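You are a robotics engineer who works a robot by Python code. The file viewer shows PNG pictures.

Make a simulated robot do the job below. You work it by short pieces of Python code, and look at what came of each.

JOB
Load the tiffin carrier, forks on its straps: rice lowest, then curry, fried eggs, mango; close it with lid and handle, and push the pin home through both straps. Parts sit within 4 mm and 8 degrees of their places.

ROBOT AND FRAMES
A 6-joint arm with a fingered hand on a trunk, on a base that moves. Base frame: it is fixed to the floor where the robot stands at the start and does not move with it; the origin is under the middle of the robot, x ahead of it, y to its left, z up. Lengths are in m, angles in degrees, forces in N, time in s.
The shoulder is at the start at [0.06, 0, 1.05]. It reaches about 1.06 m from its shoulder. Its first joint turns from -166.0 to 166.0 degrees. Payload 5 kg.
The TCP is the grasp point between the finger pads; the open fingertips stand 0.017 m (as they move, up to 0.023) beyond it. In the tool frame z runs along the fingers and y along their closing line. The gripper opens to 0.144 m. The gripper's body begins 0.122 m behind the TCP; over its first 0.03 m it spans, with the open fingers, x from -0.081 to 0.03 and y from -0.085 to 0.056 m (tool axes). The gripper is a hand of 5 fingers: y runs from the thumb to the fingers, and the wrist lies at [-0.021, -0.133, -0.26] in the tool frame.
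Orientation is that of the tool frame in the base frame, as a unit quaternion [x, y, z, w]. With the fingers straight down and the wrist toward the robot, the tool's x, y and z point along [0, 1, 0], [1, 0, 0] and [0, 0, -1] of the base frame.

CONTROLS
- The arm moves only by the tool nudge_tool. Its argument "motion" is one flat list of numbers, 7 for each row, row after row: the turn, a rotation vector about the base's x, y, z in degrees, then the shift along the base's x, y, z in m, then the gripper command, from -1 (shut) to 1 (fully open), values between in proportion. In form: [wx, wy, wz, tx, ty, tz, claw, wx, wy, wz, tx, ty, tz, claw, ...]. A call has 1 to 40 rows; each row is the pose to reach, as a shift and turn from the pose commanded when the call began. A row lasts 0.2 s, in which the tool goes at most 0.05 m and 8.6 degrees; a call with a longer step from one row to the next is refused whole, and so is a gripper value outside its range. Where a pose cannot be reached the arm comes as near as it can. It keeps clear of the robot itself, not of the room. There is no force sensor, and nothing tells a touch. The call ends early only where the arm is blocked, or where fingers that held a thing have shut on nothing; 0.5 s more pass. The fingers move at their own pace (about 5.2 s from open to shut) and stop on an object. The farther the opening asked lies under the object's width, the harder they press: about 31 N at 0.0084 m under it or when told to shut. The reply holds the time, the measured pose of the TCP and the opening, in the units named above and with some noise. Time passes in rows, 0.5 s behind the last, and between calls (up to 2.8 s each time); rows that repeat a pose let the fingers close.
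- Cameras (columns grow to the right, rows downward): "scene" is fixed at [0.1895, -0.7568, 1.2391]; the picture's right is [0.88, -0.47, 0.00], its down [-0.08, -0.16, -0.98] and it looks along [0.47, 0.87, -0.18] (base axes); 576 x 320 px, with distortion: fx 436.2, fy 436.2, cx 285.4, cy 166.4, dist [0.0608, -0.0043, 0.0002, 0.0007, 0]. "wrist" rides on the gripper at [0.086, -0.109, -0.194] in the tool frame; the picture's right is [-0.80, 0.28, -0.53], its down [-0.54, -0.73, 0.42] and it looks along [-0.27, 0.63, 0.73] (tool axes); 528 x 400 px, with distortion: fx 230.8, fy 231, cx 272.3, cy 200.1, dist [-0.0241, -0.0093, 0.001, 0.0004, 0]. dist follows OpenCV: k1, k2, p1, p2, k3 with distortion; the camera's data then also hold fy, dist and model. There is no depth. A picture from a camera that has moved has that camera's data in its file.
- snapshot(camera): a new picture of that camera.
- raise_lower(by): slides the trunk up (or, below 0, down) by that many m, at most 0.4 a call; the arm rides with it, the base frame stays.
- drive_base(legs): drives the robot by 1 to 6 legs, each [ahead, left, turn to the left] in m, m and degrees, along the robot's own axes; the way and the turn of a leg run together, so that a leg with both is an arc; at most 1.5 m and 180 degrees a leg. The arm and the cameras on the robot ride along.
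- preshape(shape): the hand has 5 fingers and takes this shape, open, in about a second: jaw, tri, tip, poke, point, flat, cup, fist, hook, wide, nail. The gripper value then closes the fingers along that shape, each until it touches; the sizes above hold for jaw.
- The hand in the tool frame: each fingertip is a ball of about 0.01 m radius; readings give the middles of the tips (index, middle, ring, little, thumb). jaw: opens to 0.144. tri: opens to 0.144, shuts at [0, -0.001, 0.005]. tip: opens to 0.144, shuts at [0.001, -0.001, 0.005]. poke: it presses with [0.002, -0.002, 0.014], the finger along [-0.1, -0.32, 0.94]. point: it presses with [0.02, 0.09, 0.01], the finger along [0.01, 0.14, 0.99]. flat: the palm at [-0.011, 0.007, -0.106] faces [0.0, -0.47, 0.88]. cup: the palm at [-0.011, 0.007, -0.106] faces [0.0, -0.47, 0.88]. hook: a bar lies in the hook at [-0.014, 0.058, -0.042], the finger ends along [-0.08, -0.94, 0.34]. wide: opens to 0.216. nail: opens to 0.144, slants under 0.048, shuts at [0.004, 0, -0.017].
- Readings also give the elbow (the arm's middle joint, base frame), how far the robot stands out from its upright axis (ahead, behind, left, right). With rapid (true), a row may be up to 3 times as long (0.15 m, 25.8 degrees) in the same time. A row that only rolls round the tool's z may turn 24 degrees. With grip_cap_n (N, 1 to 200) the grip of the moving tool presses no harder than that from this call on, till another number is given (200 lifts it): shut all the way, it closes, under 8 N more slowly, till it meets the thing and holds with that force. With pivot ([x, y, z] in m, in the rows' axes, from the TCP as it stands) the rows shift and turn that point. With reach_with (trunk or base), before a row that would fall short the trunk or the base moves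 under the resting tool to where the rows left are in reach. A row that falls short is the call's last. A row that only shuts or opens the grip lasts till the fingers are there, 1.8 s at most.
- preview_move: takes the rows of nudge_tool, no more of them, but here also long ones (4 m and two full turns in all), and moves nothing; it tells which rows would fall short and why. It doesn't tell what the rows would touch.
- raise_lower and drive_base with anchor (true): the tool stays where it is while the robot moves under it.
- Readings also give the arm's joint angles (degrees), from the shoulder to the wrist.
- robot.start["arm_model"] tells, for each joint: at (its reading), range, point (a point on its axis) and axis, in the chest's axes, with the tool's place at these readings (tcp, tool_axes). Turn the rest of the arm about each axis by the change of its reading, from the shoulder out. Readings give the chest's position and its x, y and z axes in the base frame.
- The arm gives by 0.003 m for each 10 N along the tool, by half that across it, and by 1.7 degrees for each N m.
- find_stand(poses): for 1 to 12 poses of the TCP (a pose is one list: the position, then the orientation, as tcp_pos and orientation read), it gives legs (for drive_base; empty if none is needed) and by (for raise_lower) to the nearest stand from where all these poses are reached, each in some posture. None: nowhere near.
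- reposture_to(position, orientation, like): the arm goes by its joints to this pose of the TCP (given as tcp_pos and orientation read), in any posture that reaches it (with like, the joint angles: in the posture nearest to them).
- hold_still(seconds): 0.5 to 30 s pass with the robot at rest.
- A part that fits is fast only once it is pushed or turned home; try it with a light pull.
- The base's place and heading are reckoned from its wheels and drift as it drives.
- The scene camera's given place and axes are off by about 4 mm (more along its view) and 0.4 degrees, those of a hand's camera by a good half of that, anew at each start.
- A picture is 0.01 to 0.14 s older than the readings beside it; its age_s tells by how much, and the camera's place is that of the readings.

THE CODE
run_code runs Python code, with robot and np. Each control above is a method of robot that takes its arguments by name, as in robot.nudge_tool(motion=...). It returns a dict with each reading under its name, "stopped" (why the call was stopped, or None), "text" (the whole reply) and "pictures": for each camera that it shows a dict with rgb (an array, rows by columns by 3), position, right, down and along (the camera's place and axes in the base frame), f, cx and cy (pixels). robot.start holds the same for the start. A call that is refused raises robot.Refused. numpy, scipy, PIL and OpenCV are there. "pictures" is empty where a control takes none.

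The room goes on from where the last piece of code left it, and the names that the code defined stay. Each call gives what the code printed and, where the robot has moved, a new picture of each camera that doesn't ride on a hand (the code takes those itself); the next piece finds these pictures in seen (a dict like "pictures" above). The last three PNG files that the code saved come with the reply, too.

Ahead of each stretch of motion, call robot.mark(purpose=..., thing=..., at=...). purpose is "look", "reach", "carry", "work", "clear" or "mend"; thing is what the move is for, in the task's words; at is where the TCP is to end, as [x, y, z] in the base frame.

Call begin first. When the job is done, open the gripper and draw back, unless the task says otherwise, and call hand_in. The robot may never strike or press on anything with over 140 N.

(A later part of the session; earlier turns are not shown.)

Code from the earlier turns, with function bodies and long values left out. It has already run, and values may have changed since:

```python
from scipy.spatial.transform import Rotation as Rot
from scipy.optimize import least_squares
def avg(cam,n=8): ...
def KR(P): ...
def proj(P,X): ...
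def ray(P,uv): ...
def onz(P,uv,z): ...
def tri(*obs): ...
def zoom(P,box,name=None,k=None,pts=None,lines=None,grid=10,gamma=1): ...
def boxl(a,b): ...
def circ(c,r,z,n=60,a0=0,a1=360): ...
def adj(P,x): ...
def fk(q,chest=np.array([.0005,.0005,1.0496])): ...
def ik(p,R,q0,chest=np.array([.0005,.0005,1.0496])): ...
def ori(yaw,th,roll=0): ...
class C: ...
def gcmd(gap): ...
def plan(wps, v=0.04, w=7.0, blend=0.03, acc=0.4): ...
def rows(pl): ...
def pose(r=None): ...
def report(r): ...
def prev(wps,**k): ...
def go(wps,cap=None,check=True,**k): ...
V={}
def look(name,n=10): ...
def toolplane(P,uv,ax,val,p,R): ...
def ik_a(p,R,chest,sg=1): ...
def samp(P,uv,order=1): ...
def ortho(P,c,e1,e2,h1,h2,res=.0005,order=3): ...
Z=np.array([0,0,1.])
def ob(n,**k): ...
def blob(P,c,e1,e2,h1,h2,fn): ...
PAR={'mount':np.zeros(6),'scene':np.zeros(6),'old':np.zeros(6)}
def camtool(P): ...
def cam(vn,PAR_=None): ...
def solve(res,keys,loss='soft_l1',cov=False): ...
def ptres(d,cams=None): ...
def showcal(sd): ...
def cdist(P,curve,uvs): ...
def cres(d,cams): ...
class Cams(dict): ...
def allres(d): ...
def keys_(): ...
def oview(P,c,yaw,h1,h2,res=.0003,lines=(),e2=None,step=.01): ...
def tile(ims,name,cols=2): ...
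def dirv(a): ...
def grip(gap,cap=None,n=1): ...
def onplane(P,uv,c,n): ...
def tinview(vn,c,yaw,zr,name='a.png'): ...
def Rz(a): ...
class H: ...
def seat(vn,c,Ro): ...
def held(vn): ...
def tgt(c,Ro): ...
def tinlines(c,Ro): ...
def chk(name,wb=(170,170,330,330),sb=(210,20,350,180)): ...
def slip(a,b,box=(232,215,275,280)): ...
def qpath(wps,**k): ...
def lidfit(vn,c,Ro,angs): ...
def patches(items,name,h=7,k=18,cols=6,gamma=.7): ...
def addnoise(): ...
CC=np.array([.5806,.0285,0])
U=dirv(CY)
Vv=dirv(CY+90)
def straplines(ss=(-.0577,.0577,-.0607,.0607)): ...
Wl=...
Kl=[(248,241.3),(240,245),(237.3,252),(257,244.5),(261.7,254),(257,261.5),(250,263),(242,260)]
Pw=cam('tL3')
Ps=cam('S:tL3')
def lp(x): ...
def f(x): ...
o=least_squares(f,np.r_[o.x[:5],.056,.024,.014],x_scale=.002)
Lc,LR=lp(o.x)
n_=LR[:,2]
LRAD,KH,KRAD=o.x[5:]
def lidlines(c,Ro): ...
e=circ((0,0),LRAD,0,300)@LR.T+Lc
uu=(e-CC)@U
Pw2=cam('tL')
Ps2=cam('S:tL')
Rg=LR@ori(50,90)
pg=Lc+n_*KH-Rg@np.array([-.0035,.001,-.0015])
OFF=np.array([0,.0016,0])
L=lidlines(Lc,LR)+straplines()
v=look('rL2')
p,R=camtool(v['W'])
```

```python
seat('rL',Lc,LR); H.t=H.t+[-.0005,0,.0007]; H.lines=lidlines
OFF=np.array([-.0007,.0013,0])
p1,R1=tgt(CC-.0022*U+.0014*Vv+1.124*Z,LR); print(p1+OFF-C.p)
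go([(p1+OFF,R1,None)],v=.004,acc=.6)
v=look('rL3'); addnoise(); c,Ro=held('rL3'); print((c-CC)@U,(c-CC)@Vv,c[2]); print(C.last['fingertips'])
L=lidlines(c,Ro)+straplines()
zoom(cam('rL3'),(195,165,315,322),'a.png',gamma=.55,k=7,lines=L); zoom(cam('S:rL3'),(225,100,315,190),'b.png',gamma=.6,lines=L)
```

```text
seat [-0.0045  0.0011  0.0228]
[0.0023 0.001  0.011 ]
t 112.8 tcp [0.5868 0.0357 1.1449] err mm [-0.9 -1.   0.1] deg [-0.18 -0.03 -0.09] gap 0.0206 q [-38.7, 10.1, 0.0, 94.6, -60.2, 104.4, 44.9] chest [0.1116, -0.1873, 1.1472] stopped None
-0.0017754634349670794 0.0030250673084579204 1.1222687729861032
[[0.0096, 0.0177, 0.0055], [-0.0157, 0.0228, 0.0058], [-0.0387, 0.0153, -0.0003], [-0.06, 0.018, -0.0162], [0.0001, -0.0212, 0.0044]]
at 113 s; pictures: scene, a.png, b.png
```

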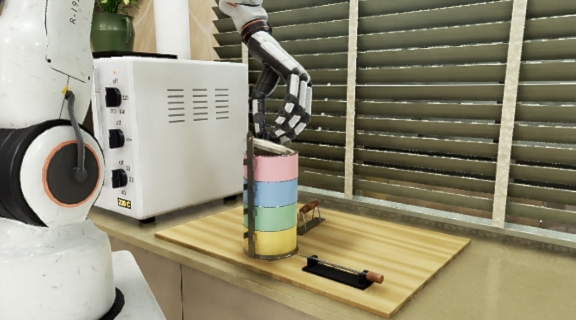

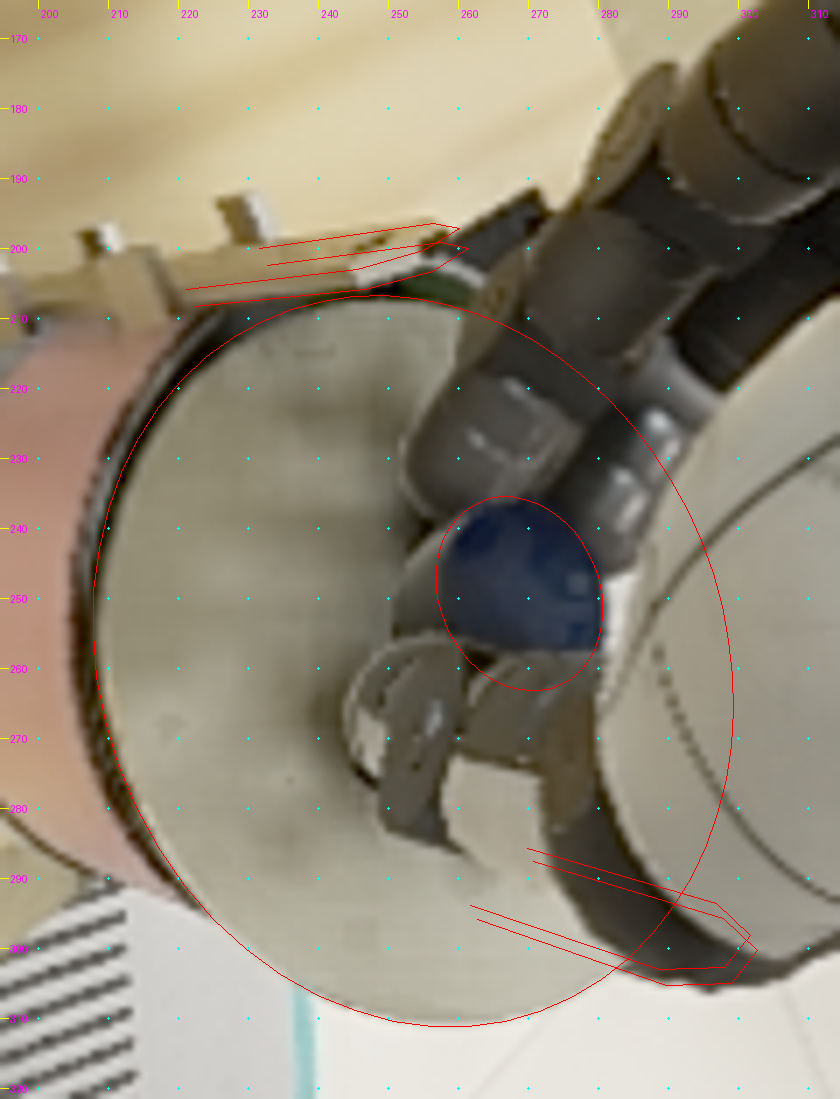

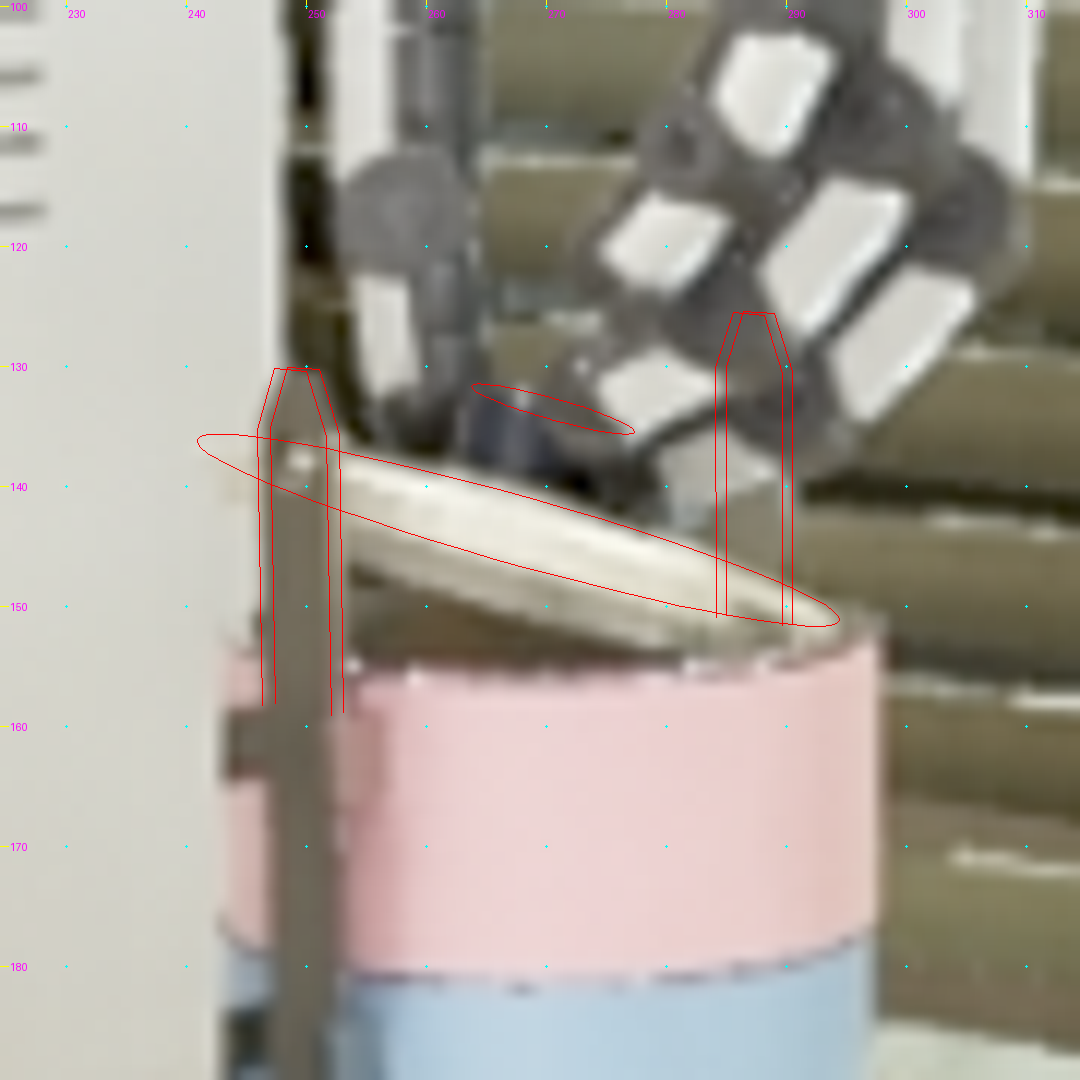

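```python
rv=Rot.from_matrix(LR).as_rotvec(); OFF=np.array([-.0002,.0008,0])
wp=[]
for u_,z_,k_ in((-.0005,1.127,.8),(.0004,1.125,.4),(.0006,1.122,0)):
    p1,R1=tgt(CC+u_*U+z_*Z,Rot.from_rotvec(rv*k_).as_matrix()); wp.append((p1+OFF,R1,None))
go(wp,v=.003,w=2.5,acc=.4,blend=0)
def lidchk(vn):
    look(vn); addnoise(); c,Ro=held(vn); print((c-CC)@U,(c-CC)@Vv,c[2]); print(C.last['fingertips'])
    L=lidlines(c,Ro)+straplines()+[circ(CC,.056,1.107)]
    tile([zoom(cam(vn),(190,170,320,325),gamma=.6,k=6,lines=L),zoom(cam(vn),(190,170,320,325),gamma=.6,k=6)],'a.png'); zoom(cam('S:'+vn),(225,100,315,190),'b.png',gamma=.7,lines=L)
lidchk('rL4')
```

```text
t 115.6 tcp [0.5839 0.0325 1.1455] err mm [ 0.6 -1.6 -0. ] deg [-0.06  0.36 -0.38] gap 0.0199 q [-44.4, -3.8, 0.0, 112.8, -63.8, 85.5, 72.6] chest [0.1114, -0.1875, 1.1472] stopped None
0.0009661379695158763 0.0004220030229084226 1.12144560732121
[[0.0075, 0.0191, 0.0042], [-0.0157, 0.0228, 0.0058], [-0.0387, 0.0153, -0.0003], [-0.06, 0.018, -0.0162], [0.0005, -0.0198, 0.0041]]
at 116 s; pictures: scene, a.png, b.png
```

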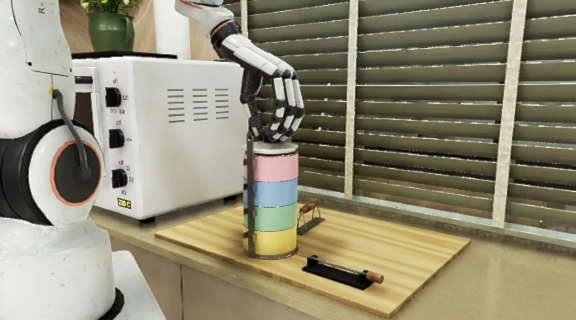

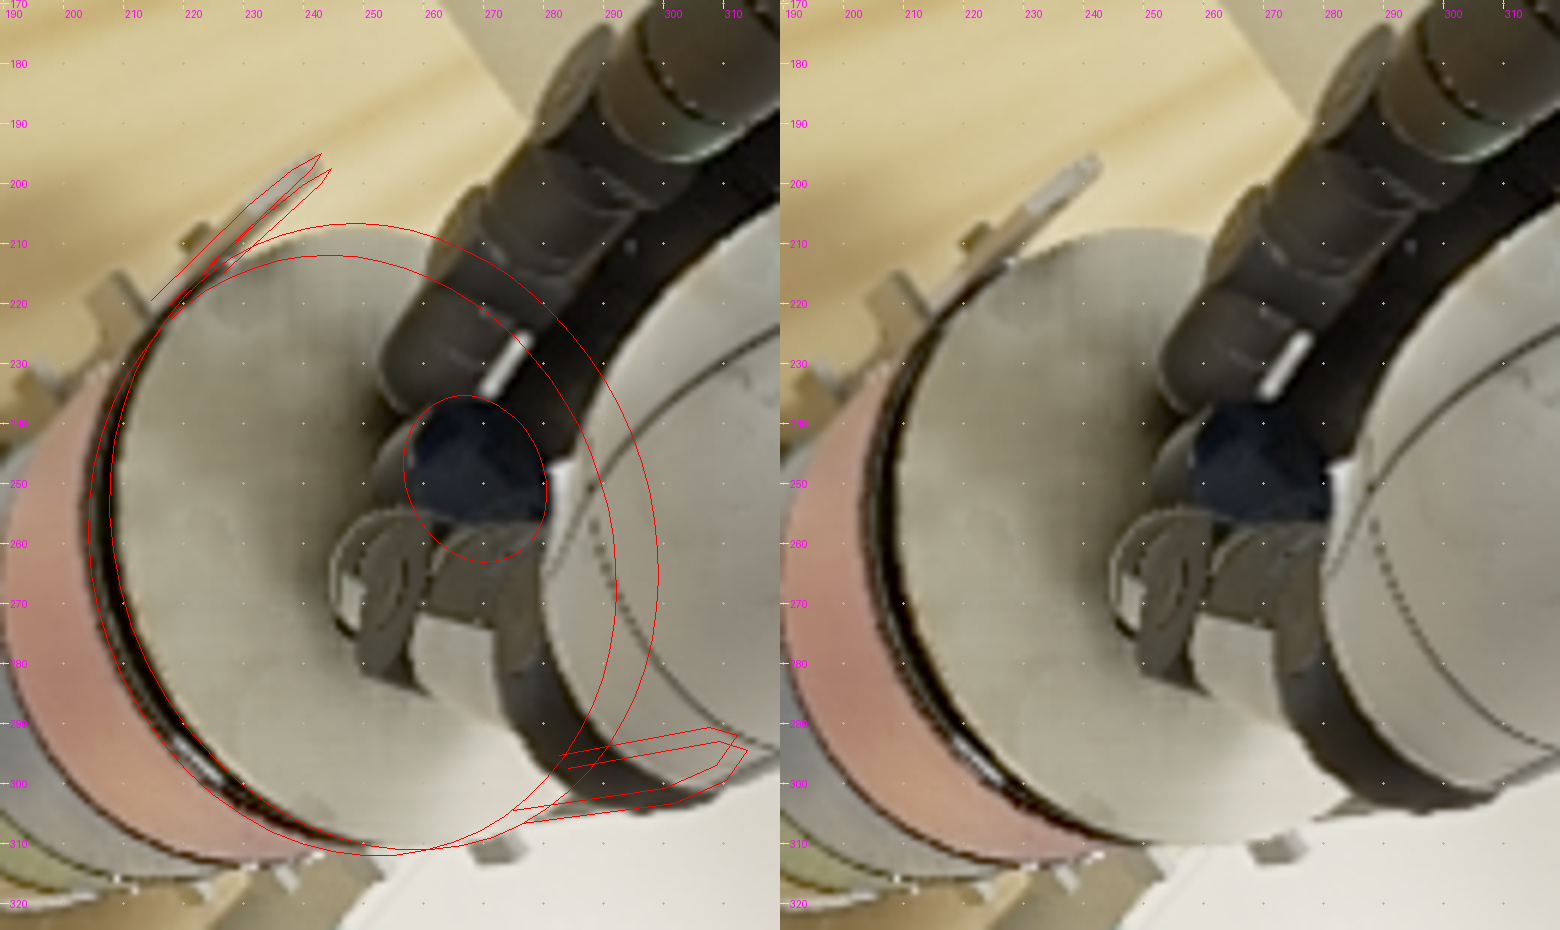

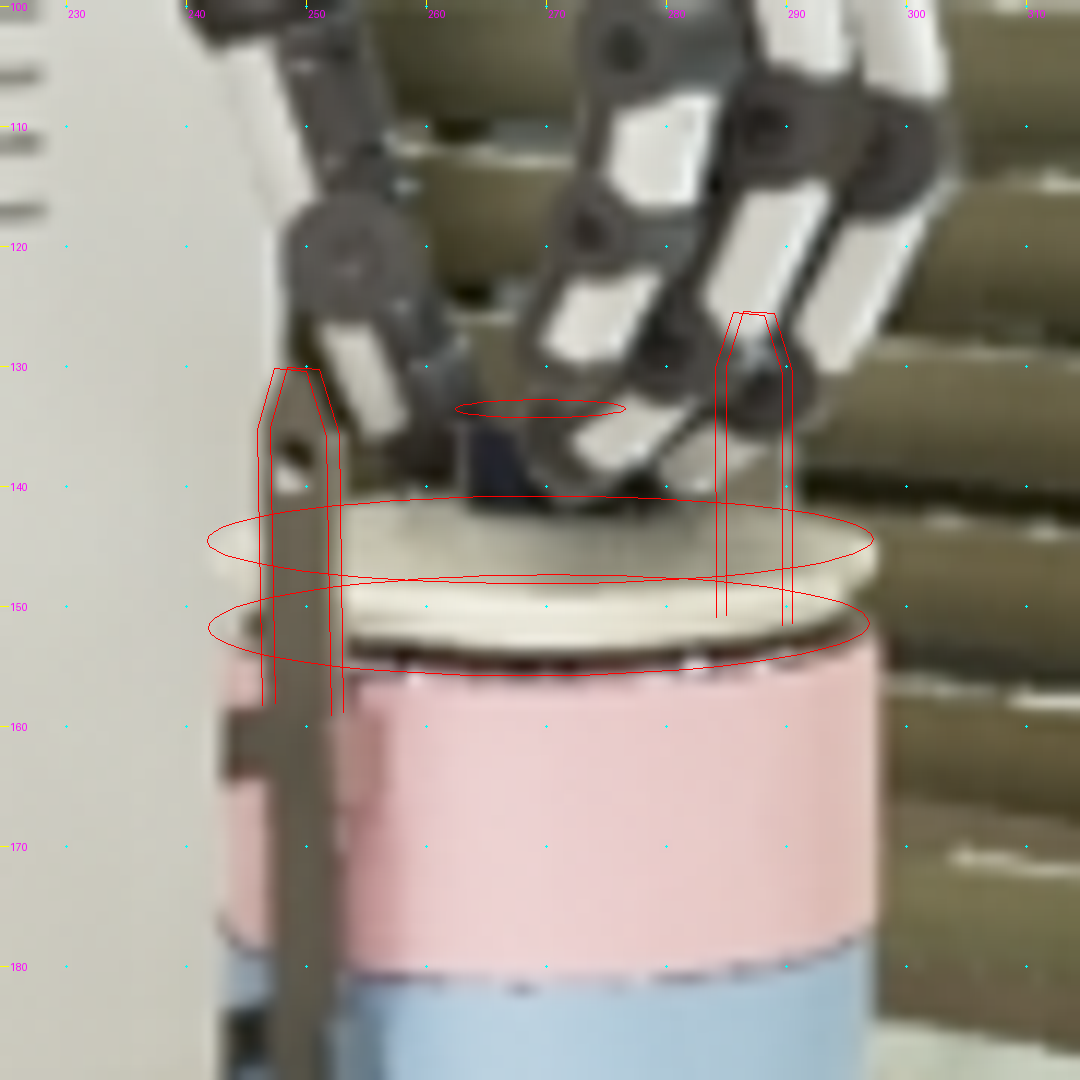

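```python
robot.mark(purpose='carry',thing='lid',at=[C.p[0],C.p[1],1.133])
go([(C.p+[0,0,-.0135],None,None)],v=.004,acc=.6)
lidchk('rL5')
```

```text
t 116.9 tcp [0.5844 0.033  1.1367] err mm [ 1.1 -1.1  4.7] deg [-0.22  0.16 -0.22] gap 0.0213 q [-44.5, -3.4, 0.0, 113.7, -63.8, 84.2, 74.1] chest [0.1111, -0.1875, 1.1474] stopped None
0.0018101958098127445 0.0011362287018333184 1.1124516364032362
[[0.0091, 0.0179, 0.0054], [-0.0157, 0.0218, 0.005], [-0.0387, 0.0153, -0.0003], [-0.06, 0.018, -0.0162], [0.0005, -0.0198, 0.0041]]
at 117 s; pictures: scene, a.png, b.png
```

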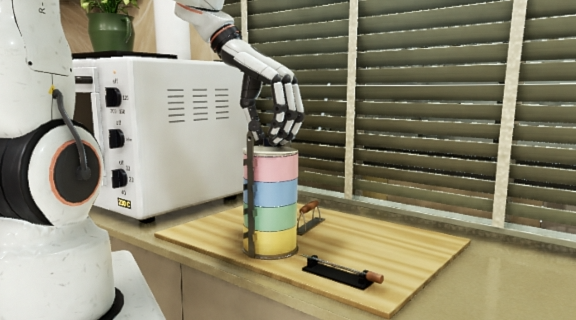

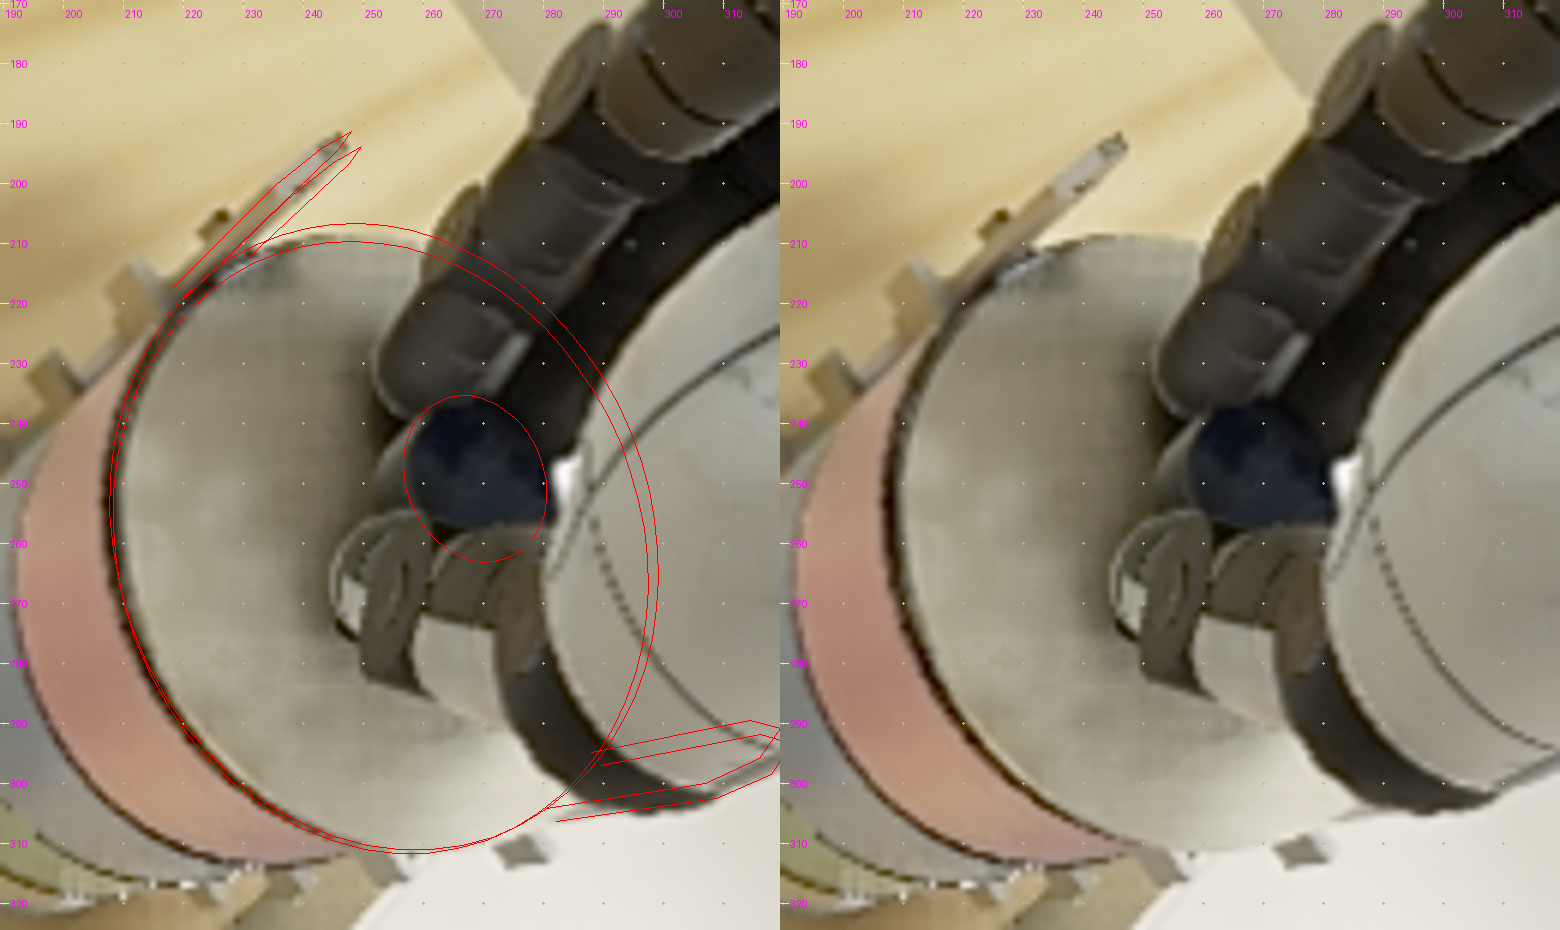

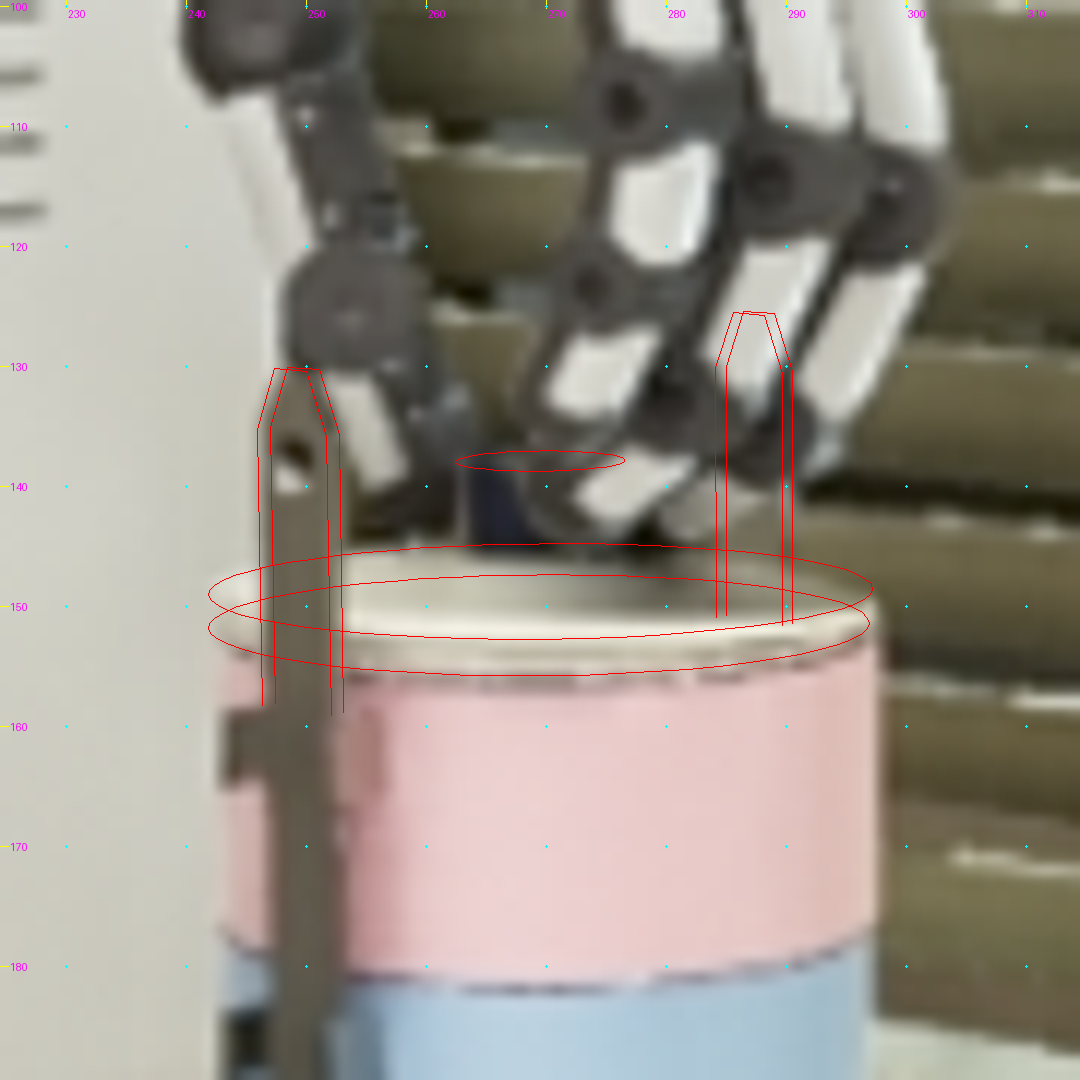

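```python
hc=np.mean([PAR[n] for n in('handleNL','handleNR','handleFL','handleFR')],0); d=PAR['handleFL']+PAR['handleFR']-PAR['handleNL']-PAR['handleNR']; hy=np.degrees(np.arctan2(d[1],d[0])); print(hc,hy)
pg=np.r_[hc[:2],.952]+.008*dirv(hy)
robot.mark(purpose='clear',thing='lid',at=[C.p[0],C.p[1],1.19])
r=robot.nudge_tool(motion=[0,0,0,0,0,.003,C.g,0,0,0,0,0,.003,gcmd(.042)]); C.p=C.p+[0,0,.003]; C.g=gcmd(.042); C.last=r; report(r)
wp=[(np.r_[C.p[:2],1.2],None,gcmd(.048)),(pg+[-.02,-.012,.245],ori(hy+2,90),None),(pg+[0,0,.19],ori(hy,90),None),(pg+[0,0,.04],None,None)]
qpath(wp,blend=.02)
box=np.array([[x,y,z] for x in(-.082,.034) for y in(-.06,.07) for z in(-.15,.018)])
for p,R,g in plan(wp,blend=.02): B=box@R.T+p; print(((B-CC)@U).min().round(3),B[:,2].min().round(3),end=' | ')
robot.mark(purpose='reach',thing='handle',at=pg.tolist())
go(wp,blend=.02)
v=look('preH'); addnoise()
tile([oview(cam(vn),np.r_[hc[:2],.899],hy,.08,.022,.0002,step=.005) for vn in('preH','preB','preG','tP3','preY','rL5')],'a.png'); zoom(cam('preH'),(0,0,528,400),'b.png',k=3,grid=20)
zoom(cam('S:preH'),(225,110,350,245),'c.png',gamma=.8)
```

```text
[0.7316 0.1179 0.8992] 32.88881681217462
t 118.6 tcp [0.5827 0.0328 1.1355] err mm [-0.6 -1.3  0.5] deg [-0.27  0.26 -0.27] gap 0.0477 q [-44.5, -3.5, 0.0, 113.7, -63.7, 84.2, 74.0] chest [0.1111, -0.1876, 1.1473] stopped None
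[[-44.  -4.   0. 113. -64.  86.  72.]
 [-43.   5.   0.  95. -67.  97.  66.]
 [-41.  27.   0.  69. -72. 109.  64.]
 [-41.  33.   0.  74. -66.  97.  77.]
 [-41.  37.   0.  80. -64.  87.  87.]] [-41.  37.   0.  80. -64.  87.  87.] max step [ 1.  8.  0. 10.  2.  5.  5.]
-0.096 1.132 | -0.095 1.162 | -0.077 1.181 | -0.038 1.181 | 0.001 1.18 | 0.041 1.179 | 0.072 1.166 | 0.087 1.132 | 0.091 1.095 | 0.091 1.057 | 0.091 1.019 | 0.091 0.989 | 0.091 0.974 | t 121.7 tcp [0.7385 0.1228 0.9924] err mm [0.2 0.5 0.4] deg [-0.17  0.19 -0.01] gap 0.0476 q [-40.8, 37.5, 0.0, 79.4, -63.9, 87.4, 87.0] chest [0.1118, -0.1871, 1.1468] stopped None
at 122 s; pictures: scene, a.png, b.png, c.png
```

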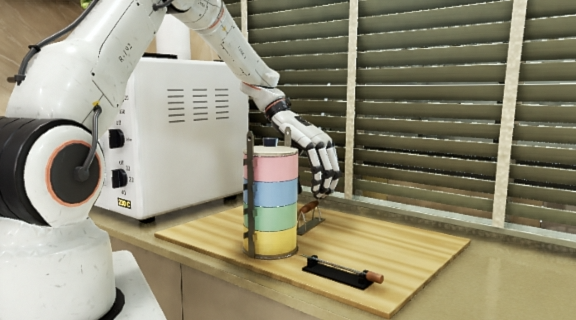

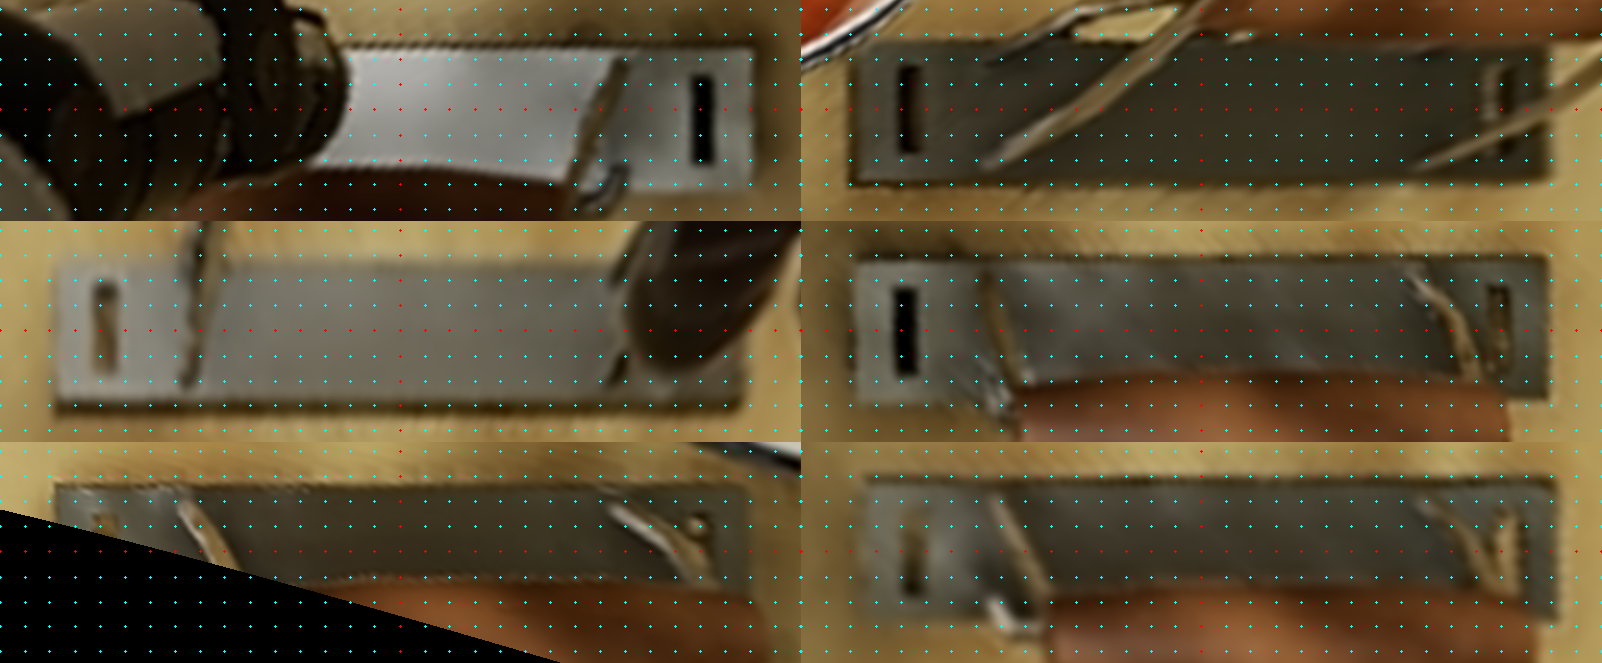

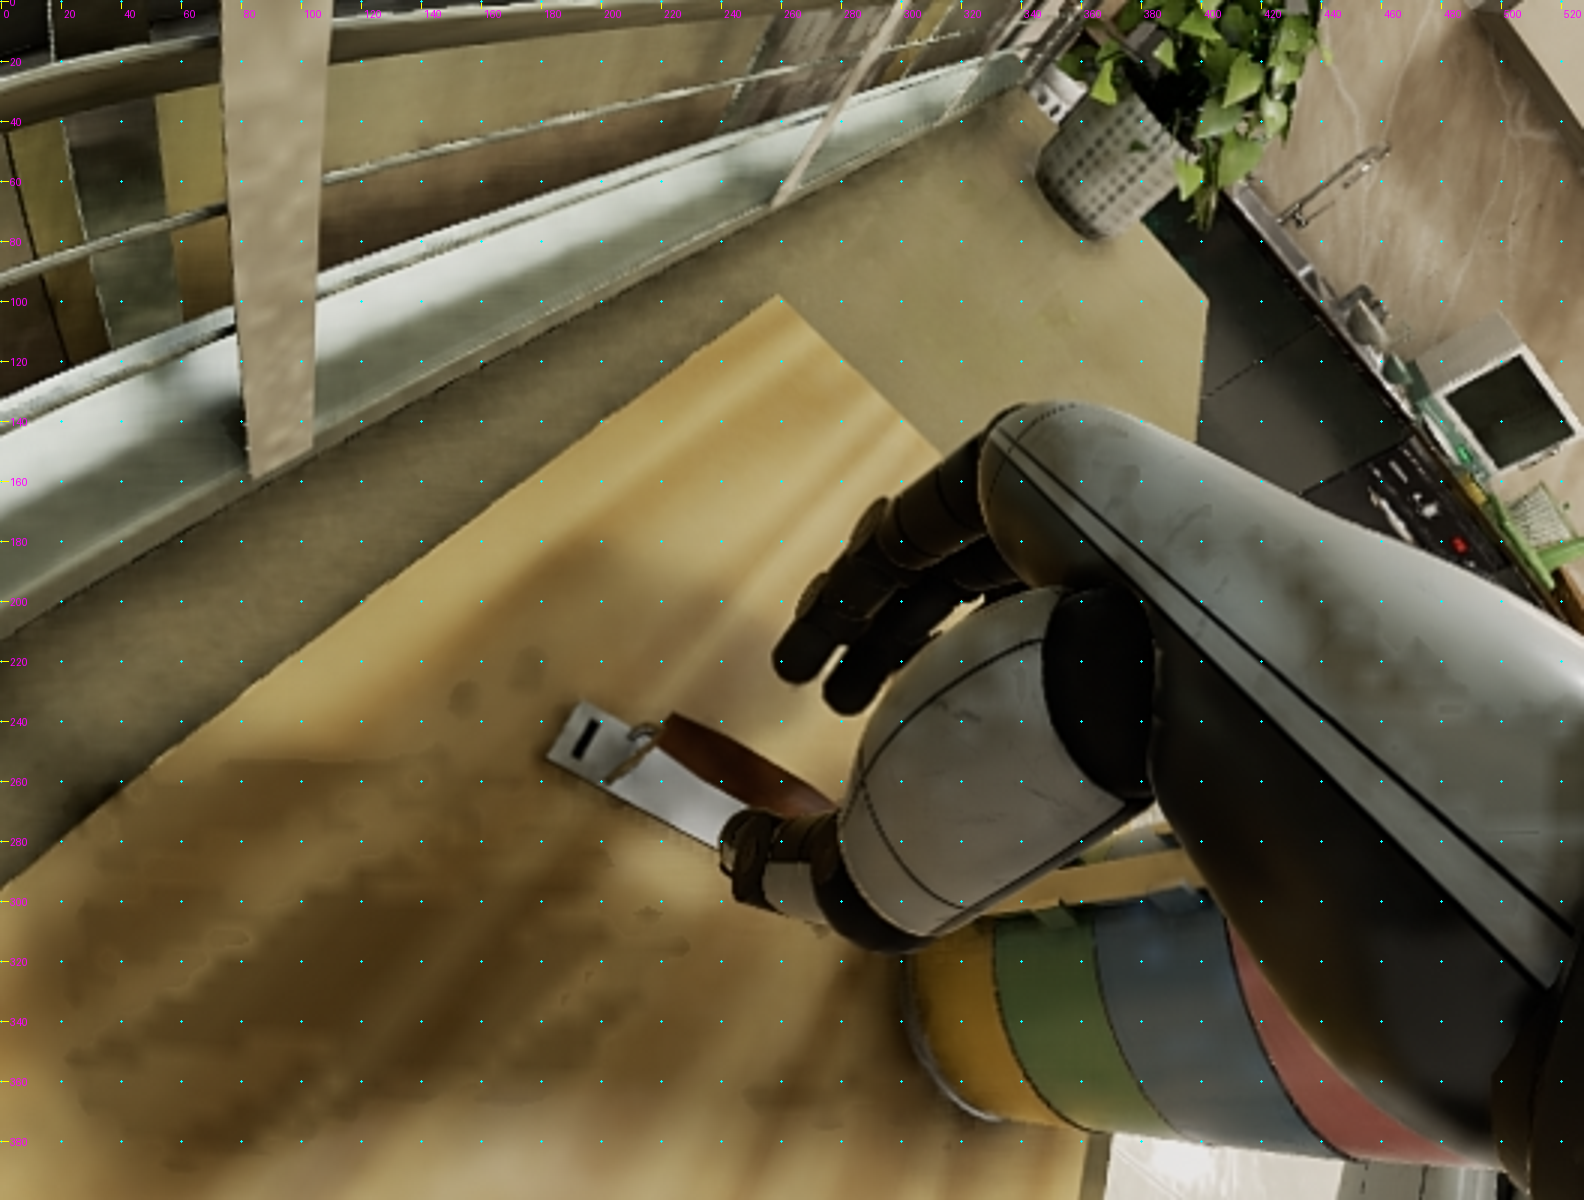

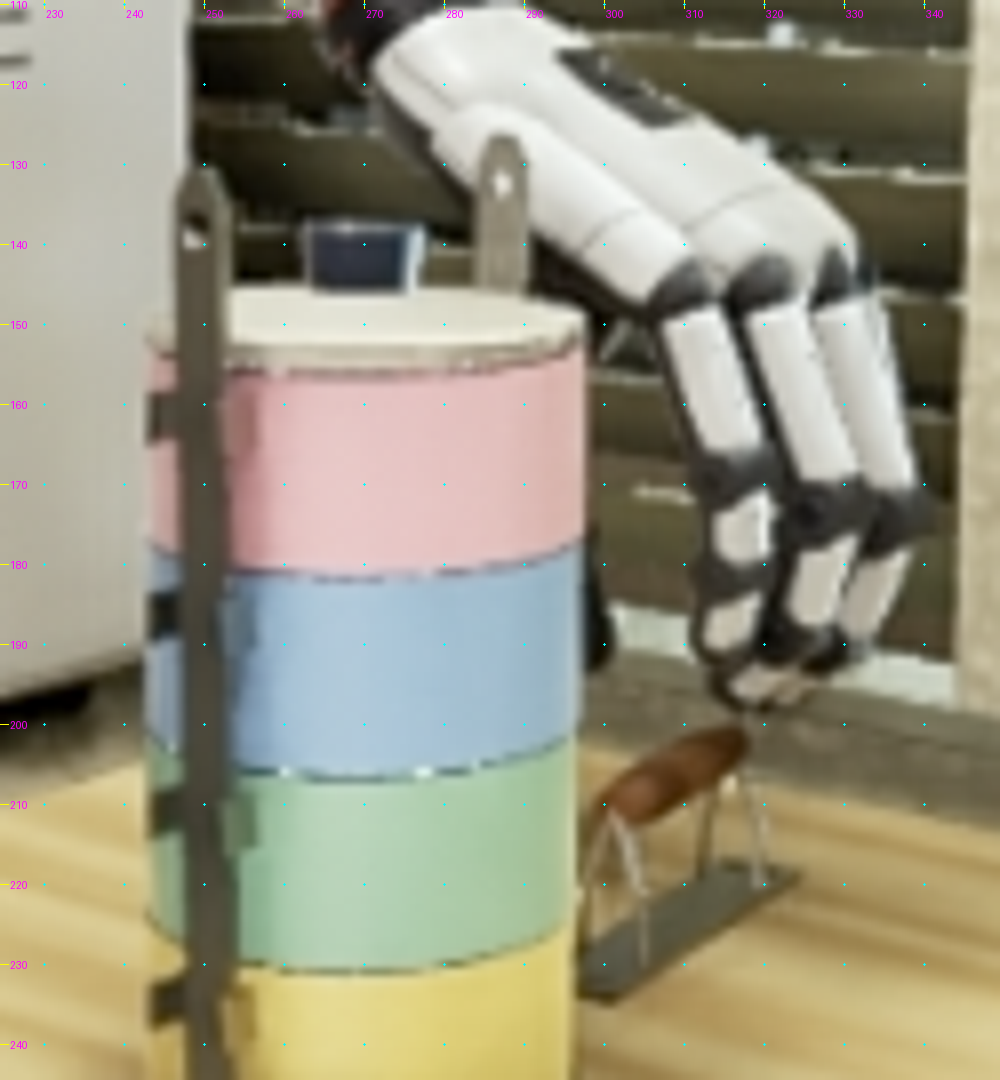

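```python
tile([oview(cam(vn),np.r_[hc[:2],.93],hy,.08,.035,.0002,step=.005,e2=-Z) for vn in('preH','preB','preG','tP3','scene','rL5')],'a.png')
```

```text
at 122 s; pictures: a.png
```

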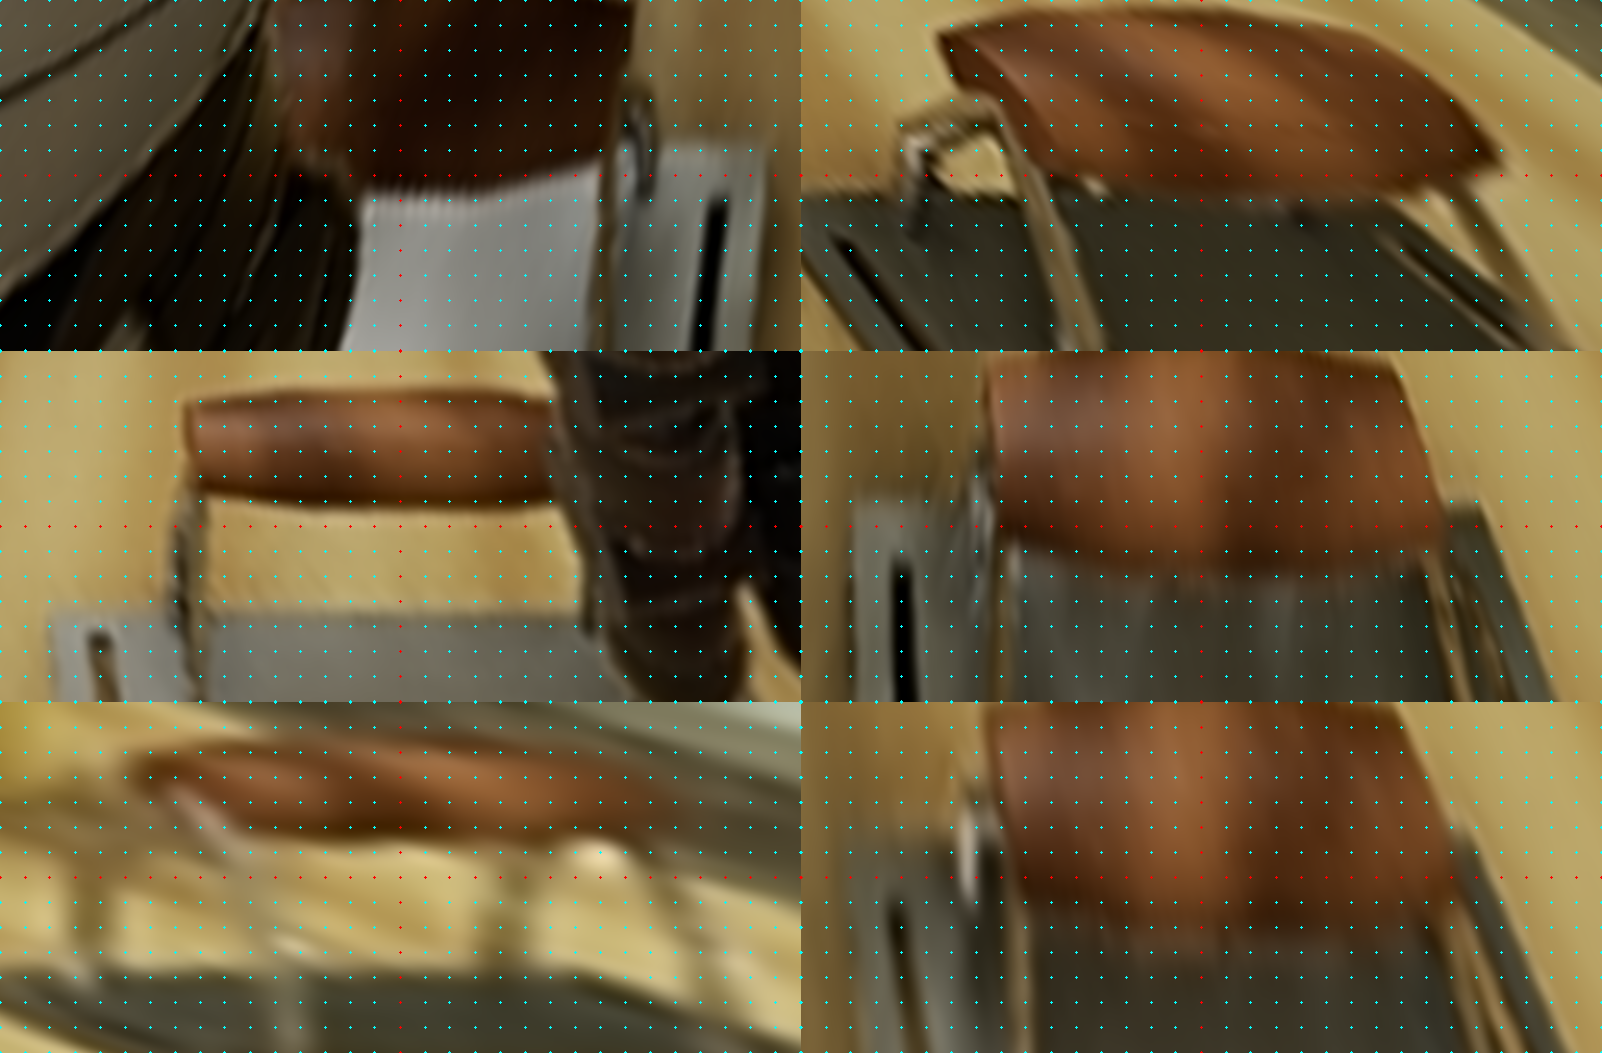

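```python
pg=np.r_[C.p[:2],.9493]+.0016*dirv(hy-90)
go([(pg+[0,0,.018],None,gcmd(.044)),(pg,None,gcmd(.034))],v=.012,cap=14,blend=.01)
r=grip(.008,cap=14,n=2)
v=look('gH'); addnoise()
def rect(a,b,z=0,x=0): return np.array([[x-a,-b,z],[x+a,-b,z],[x+a,b,z],[x-a,b,z],[x-a,-b,z]])
def hlines(c,Ro): return [l@Ro.T+c for l in(rect(.0695,.014),rect(.0025,.009,0,.0592),rect(.0025,.009,0,-.0592),np.array([[-.042,0,.0465],[.042,0,.0465]]))]
L=hlines(np.r_[hc[:2],.899],Rz(hy))
zoom(cam('gH'),(185,200,305,300),'a.png',lines=L,gamma=.6); zoom(cam('S:gH'),(280,170,345,245),'b.png',lines=L,gamma=.7)
```

```text
t 123.4 tcp [0.7399 0.12   0.9498] err mm [ 0.7 -0.9  0.5] deg [-0.17  0.19 -0.01] gap 0.0369 q [-40.6, 40.4, 0.0, 81.1, -63.1, 82.7, 91.6] chest [0.1119, -0.1871, 1.1468] stopped None
t 124.9 tcp [0.741  0.1198 0.9483] err mm [ 1.8 -1.1 -1. ] deg [-0.17  0.19 -0.01] gap 0.0123 q [-40.5, 40.4, 0.0, 81.2, -63.1, 82.6, 91.7] chest [0.112, -0.187, 1.1468] stopped None
[[0.0078, 0.0096, 0.0041], [-0.0152, 0.0135, 0.0038], [-0.0375, 0.0101, -0.0007], [-0.0608, 0.0152, -0.0168], [0.0012, -0.0082, 0.0011]]
at 125 s; pictures: scene, a.png, b.png
```

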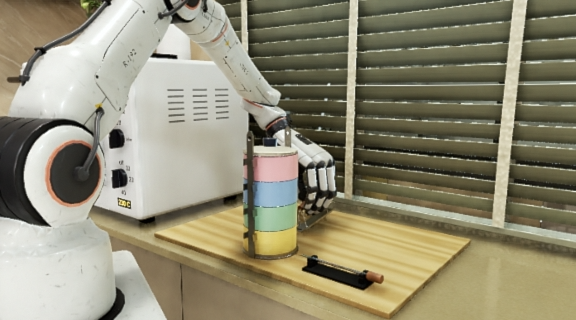

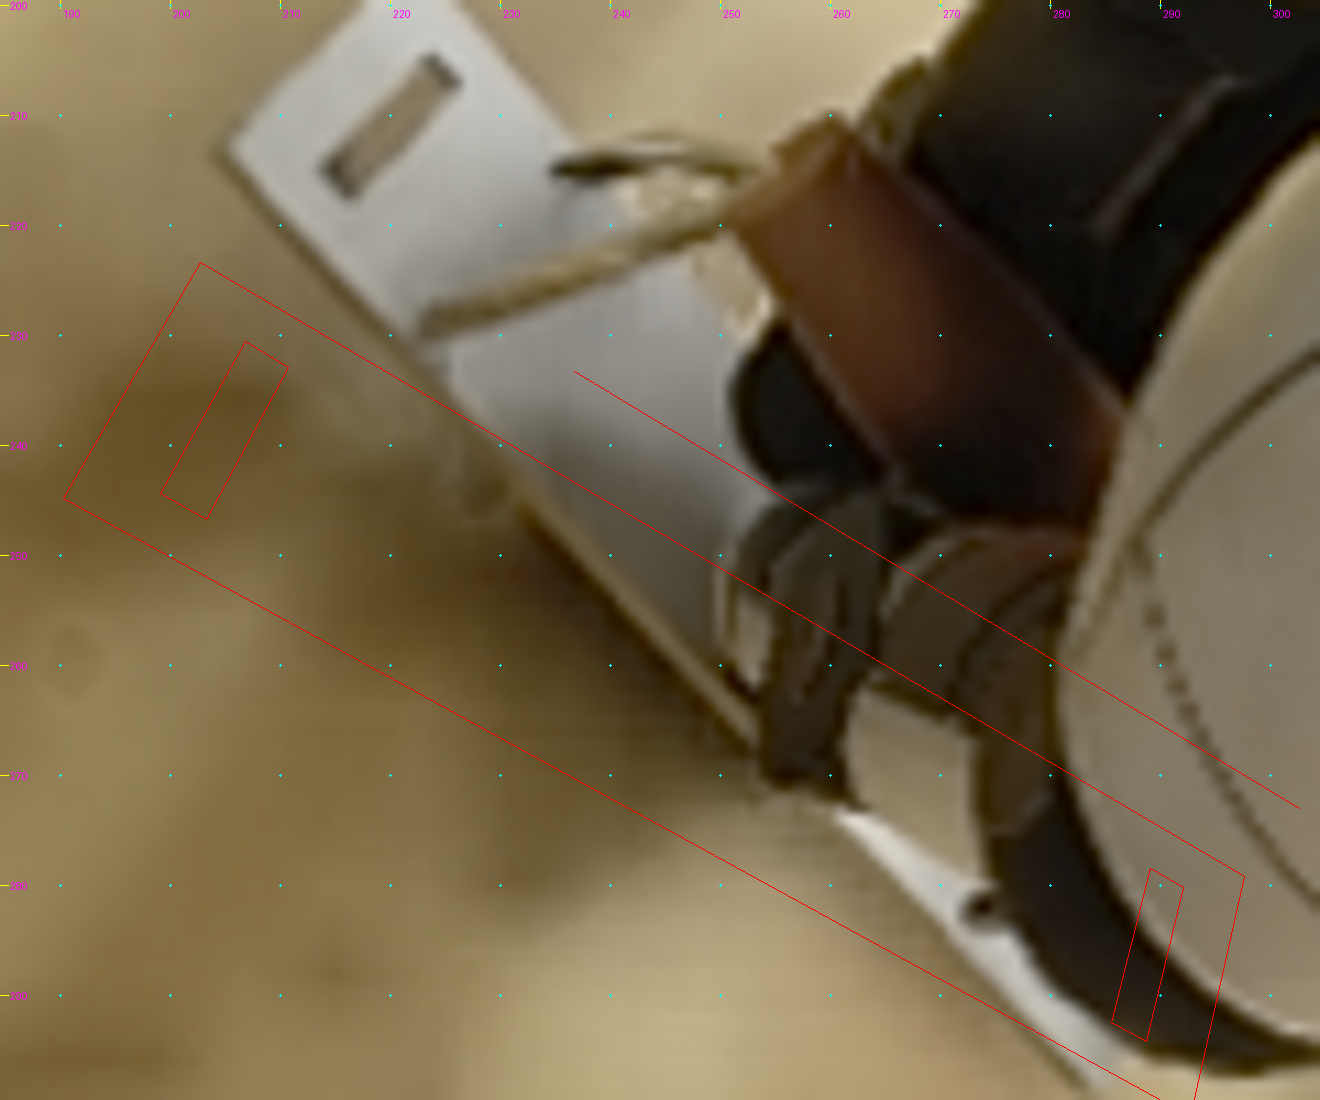

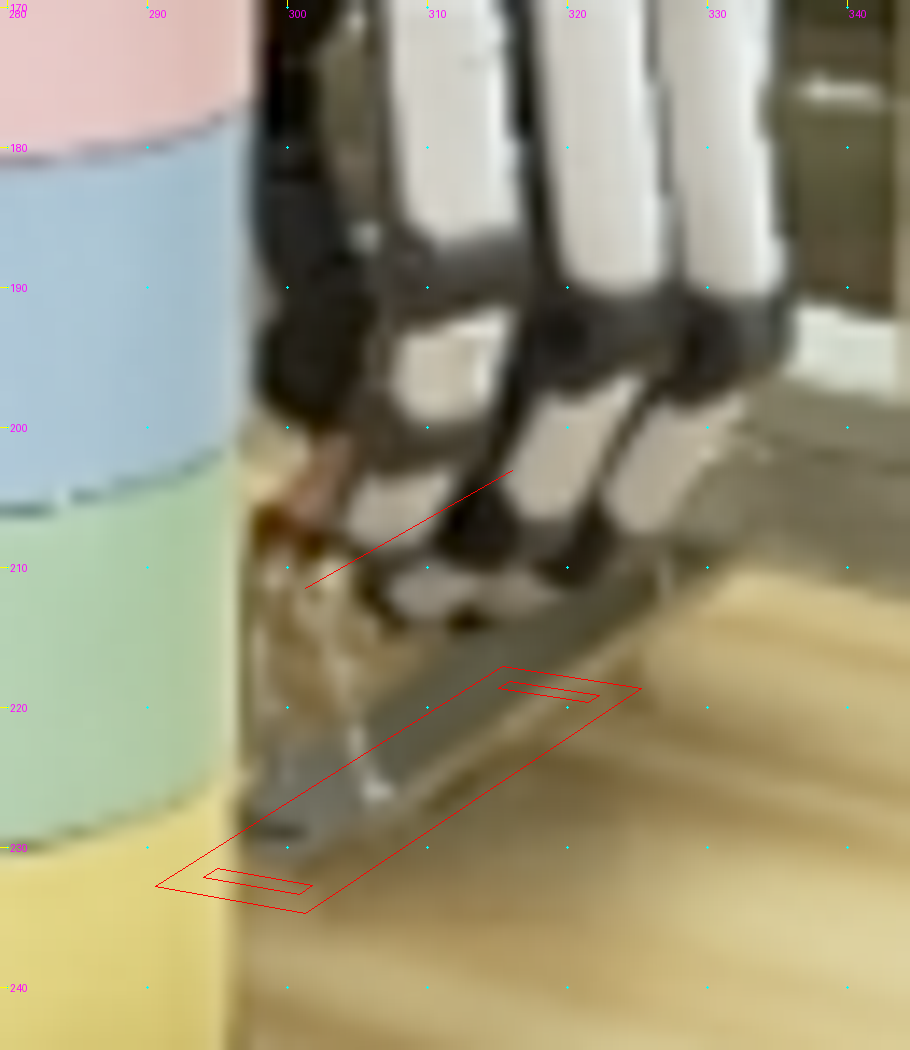

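```python
def fitpose(obs,c,Ro,lines=(),w=None):
    def mk(x): return c+x[:3],Rot.from_rotvec(x[3:]).as_matrix()@Ro
    def f(x):
        c_,R_=mk(x); r=[proj(P,R_@np.array(X)+c_)-uv for P,X,uv in obs]
        r+=[cdist(P,np.linspace(a,b,40)@R_.T+c_,uv) for P,a,b,uv in lines]
        return np.concatenate(r)
    o=least_squares(f,np.zeros(6),x_scale=.003); c_,R_=mk(o.x); sd=np.sqrt(np.diag(np.linalg.pinv(o.jac.T@o.jac)))*.35
    print('res',o.fun.round(1)); print('c',c_,'ypr',Rot.from_matrix(R_).as_euler('ZYX',degrees=True).round(1),'sd',(sd[:3]*1e3).round(1),np.degrees(sd[3:]).round(1)); return c_,R_
Pw=cam('gH'); Ps=cam('S:gH')
obs=[(Pw,(.0695,.014,0),(204.8,213)),(Pw,(.0617,.009,0),(213.3,214.8)),(Pw,(.0567,.009,0),(216.2,217.9)),(Pw,(.0617,-.009,0),(223.7,204.2)),(Pw,(.0567,-.009,0),(226.7,207.3)),(Pw,(.042,0,.0465),(255.5,214.3)),(Ps,(-.0695,-.014,0),(301,230.8)),(Ps,(-.0592,0,0),(298.5,228.8))]
Hc,HR=fitpose(obs,np.r_[hc[:2],.91],Rz(20),lines=[(Pw,(-.08,.014,0),(.08,.014,0),[(222,232),(245,257),(284,297.5)]),(Pw,(-.08,-.014,0),(.08,-.014,0),[(226,200),(236,211.5),(253,230)])])
p,R=camtool(V['gH']['W']); print([R.T@(Hc+HR@[a,0,.0465]-p) for a in(-.042,0,.042)])
L=hlines(Hc,HR)
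zoom(Pw,(190,180,330,330),'a.png',lines=L,gamma=.6); zoom(Ps,(280,170,345,245),'b.png',lines=L,gamma=.7)
```

```text
res [-0.3 -0.5 -0.3  0.1  0.   0.6  0.1 -0.3  0.2  0.  -0.   0.2 -0.4  0.3  0.2 -0.4  0.5  0.7 -0.  -0.2 -0.1 -0.6]
c [0.7425 0.1129 0.9162] ypr [ 20.6 -10.   -4.6] sd [0.2 0.4 0.5] [0.4 0.4 0.2]
[array([-0.05  , -0.0071, -0.008 ]), array([-0.0096,  0.0016, -0.0157]), array([ 0.0307,  0.0103, -0.0234])]
at 125 s; pictures: a.png, b.png
```

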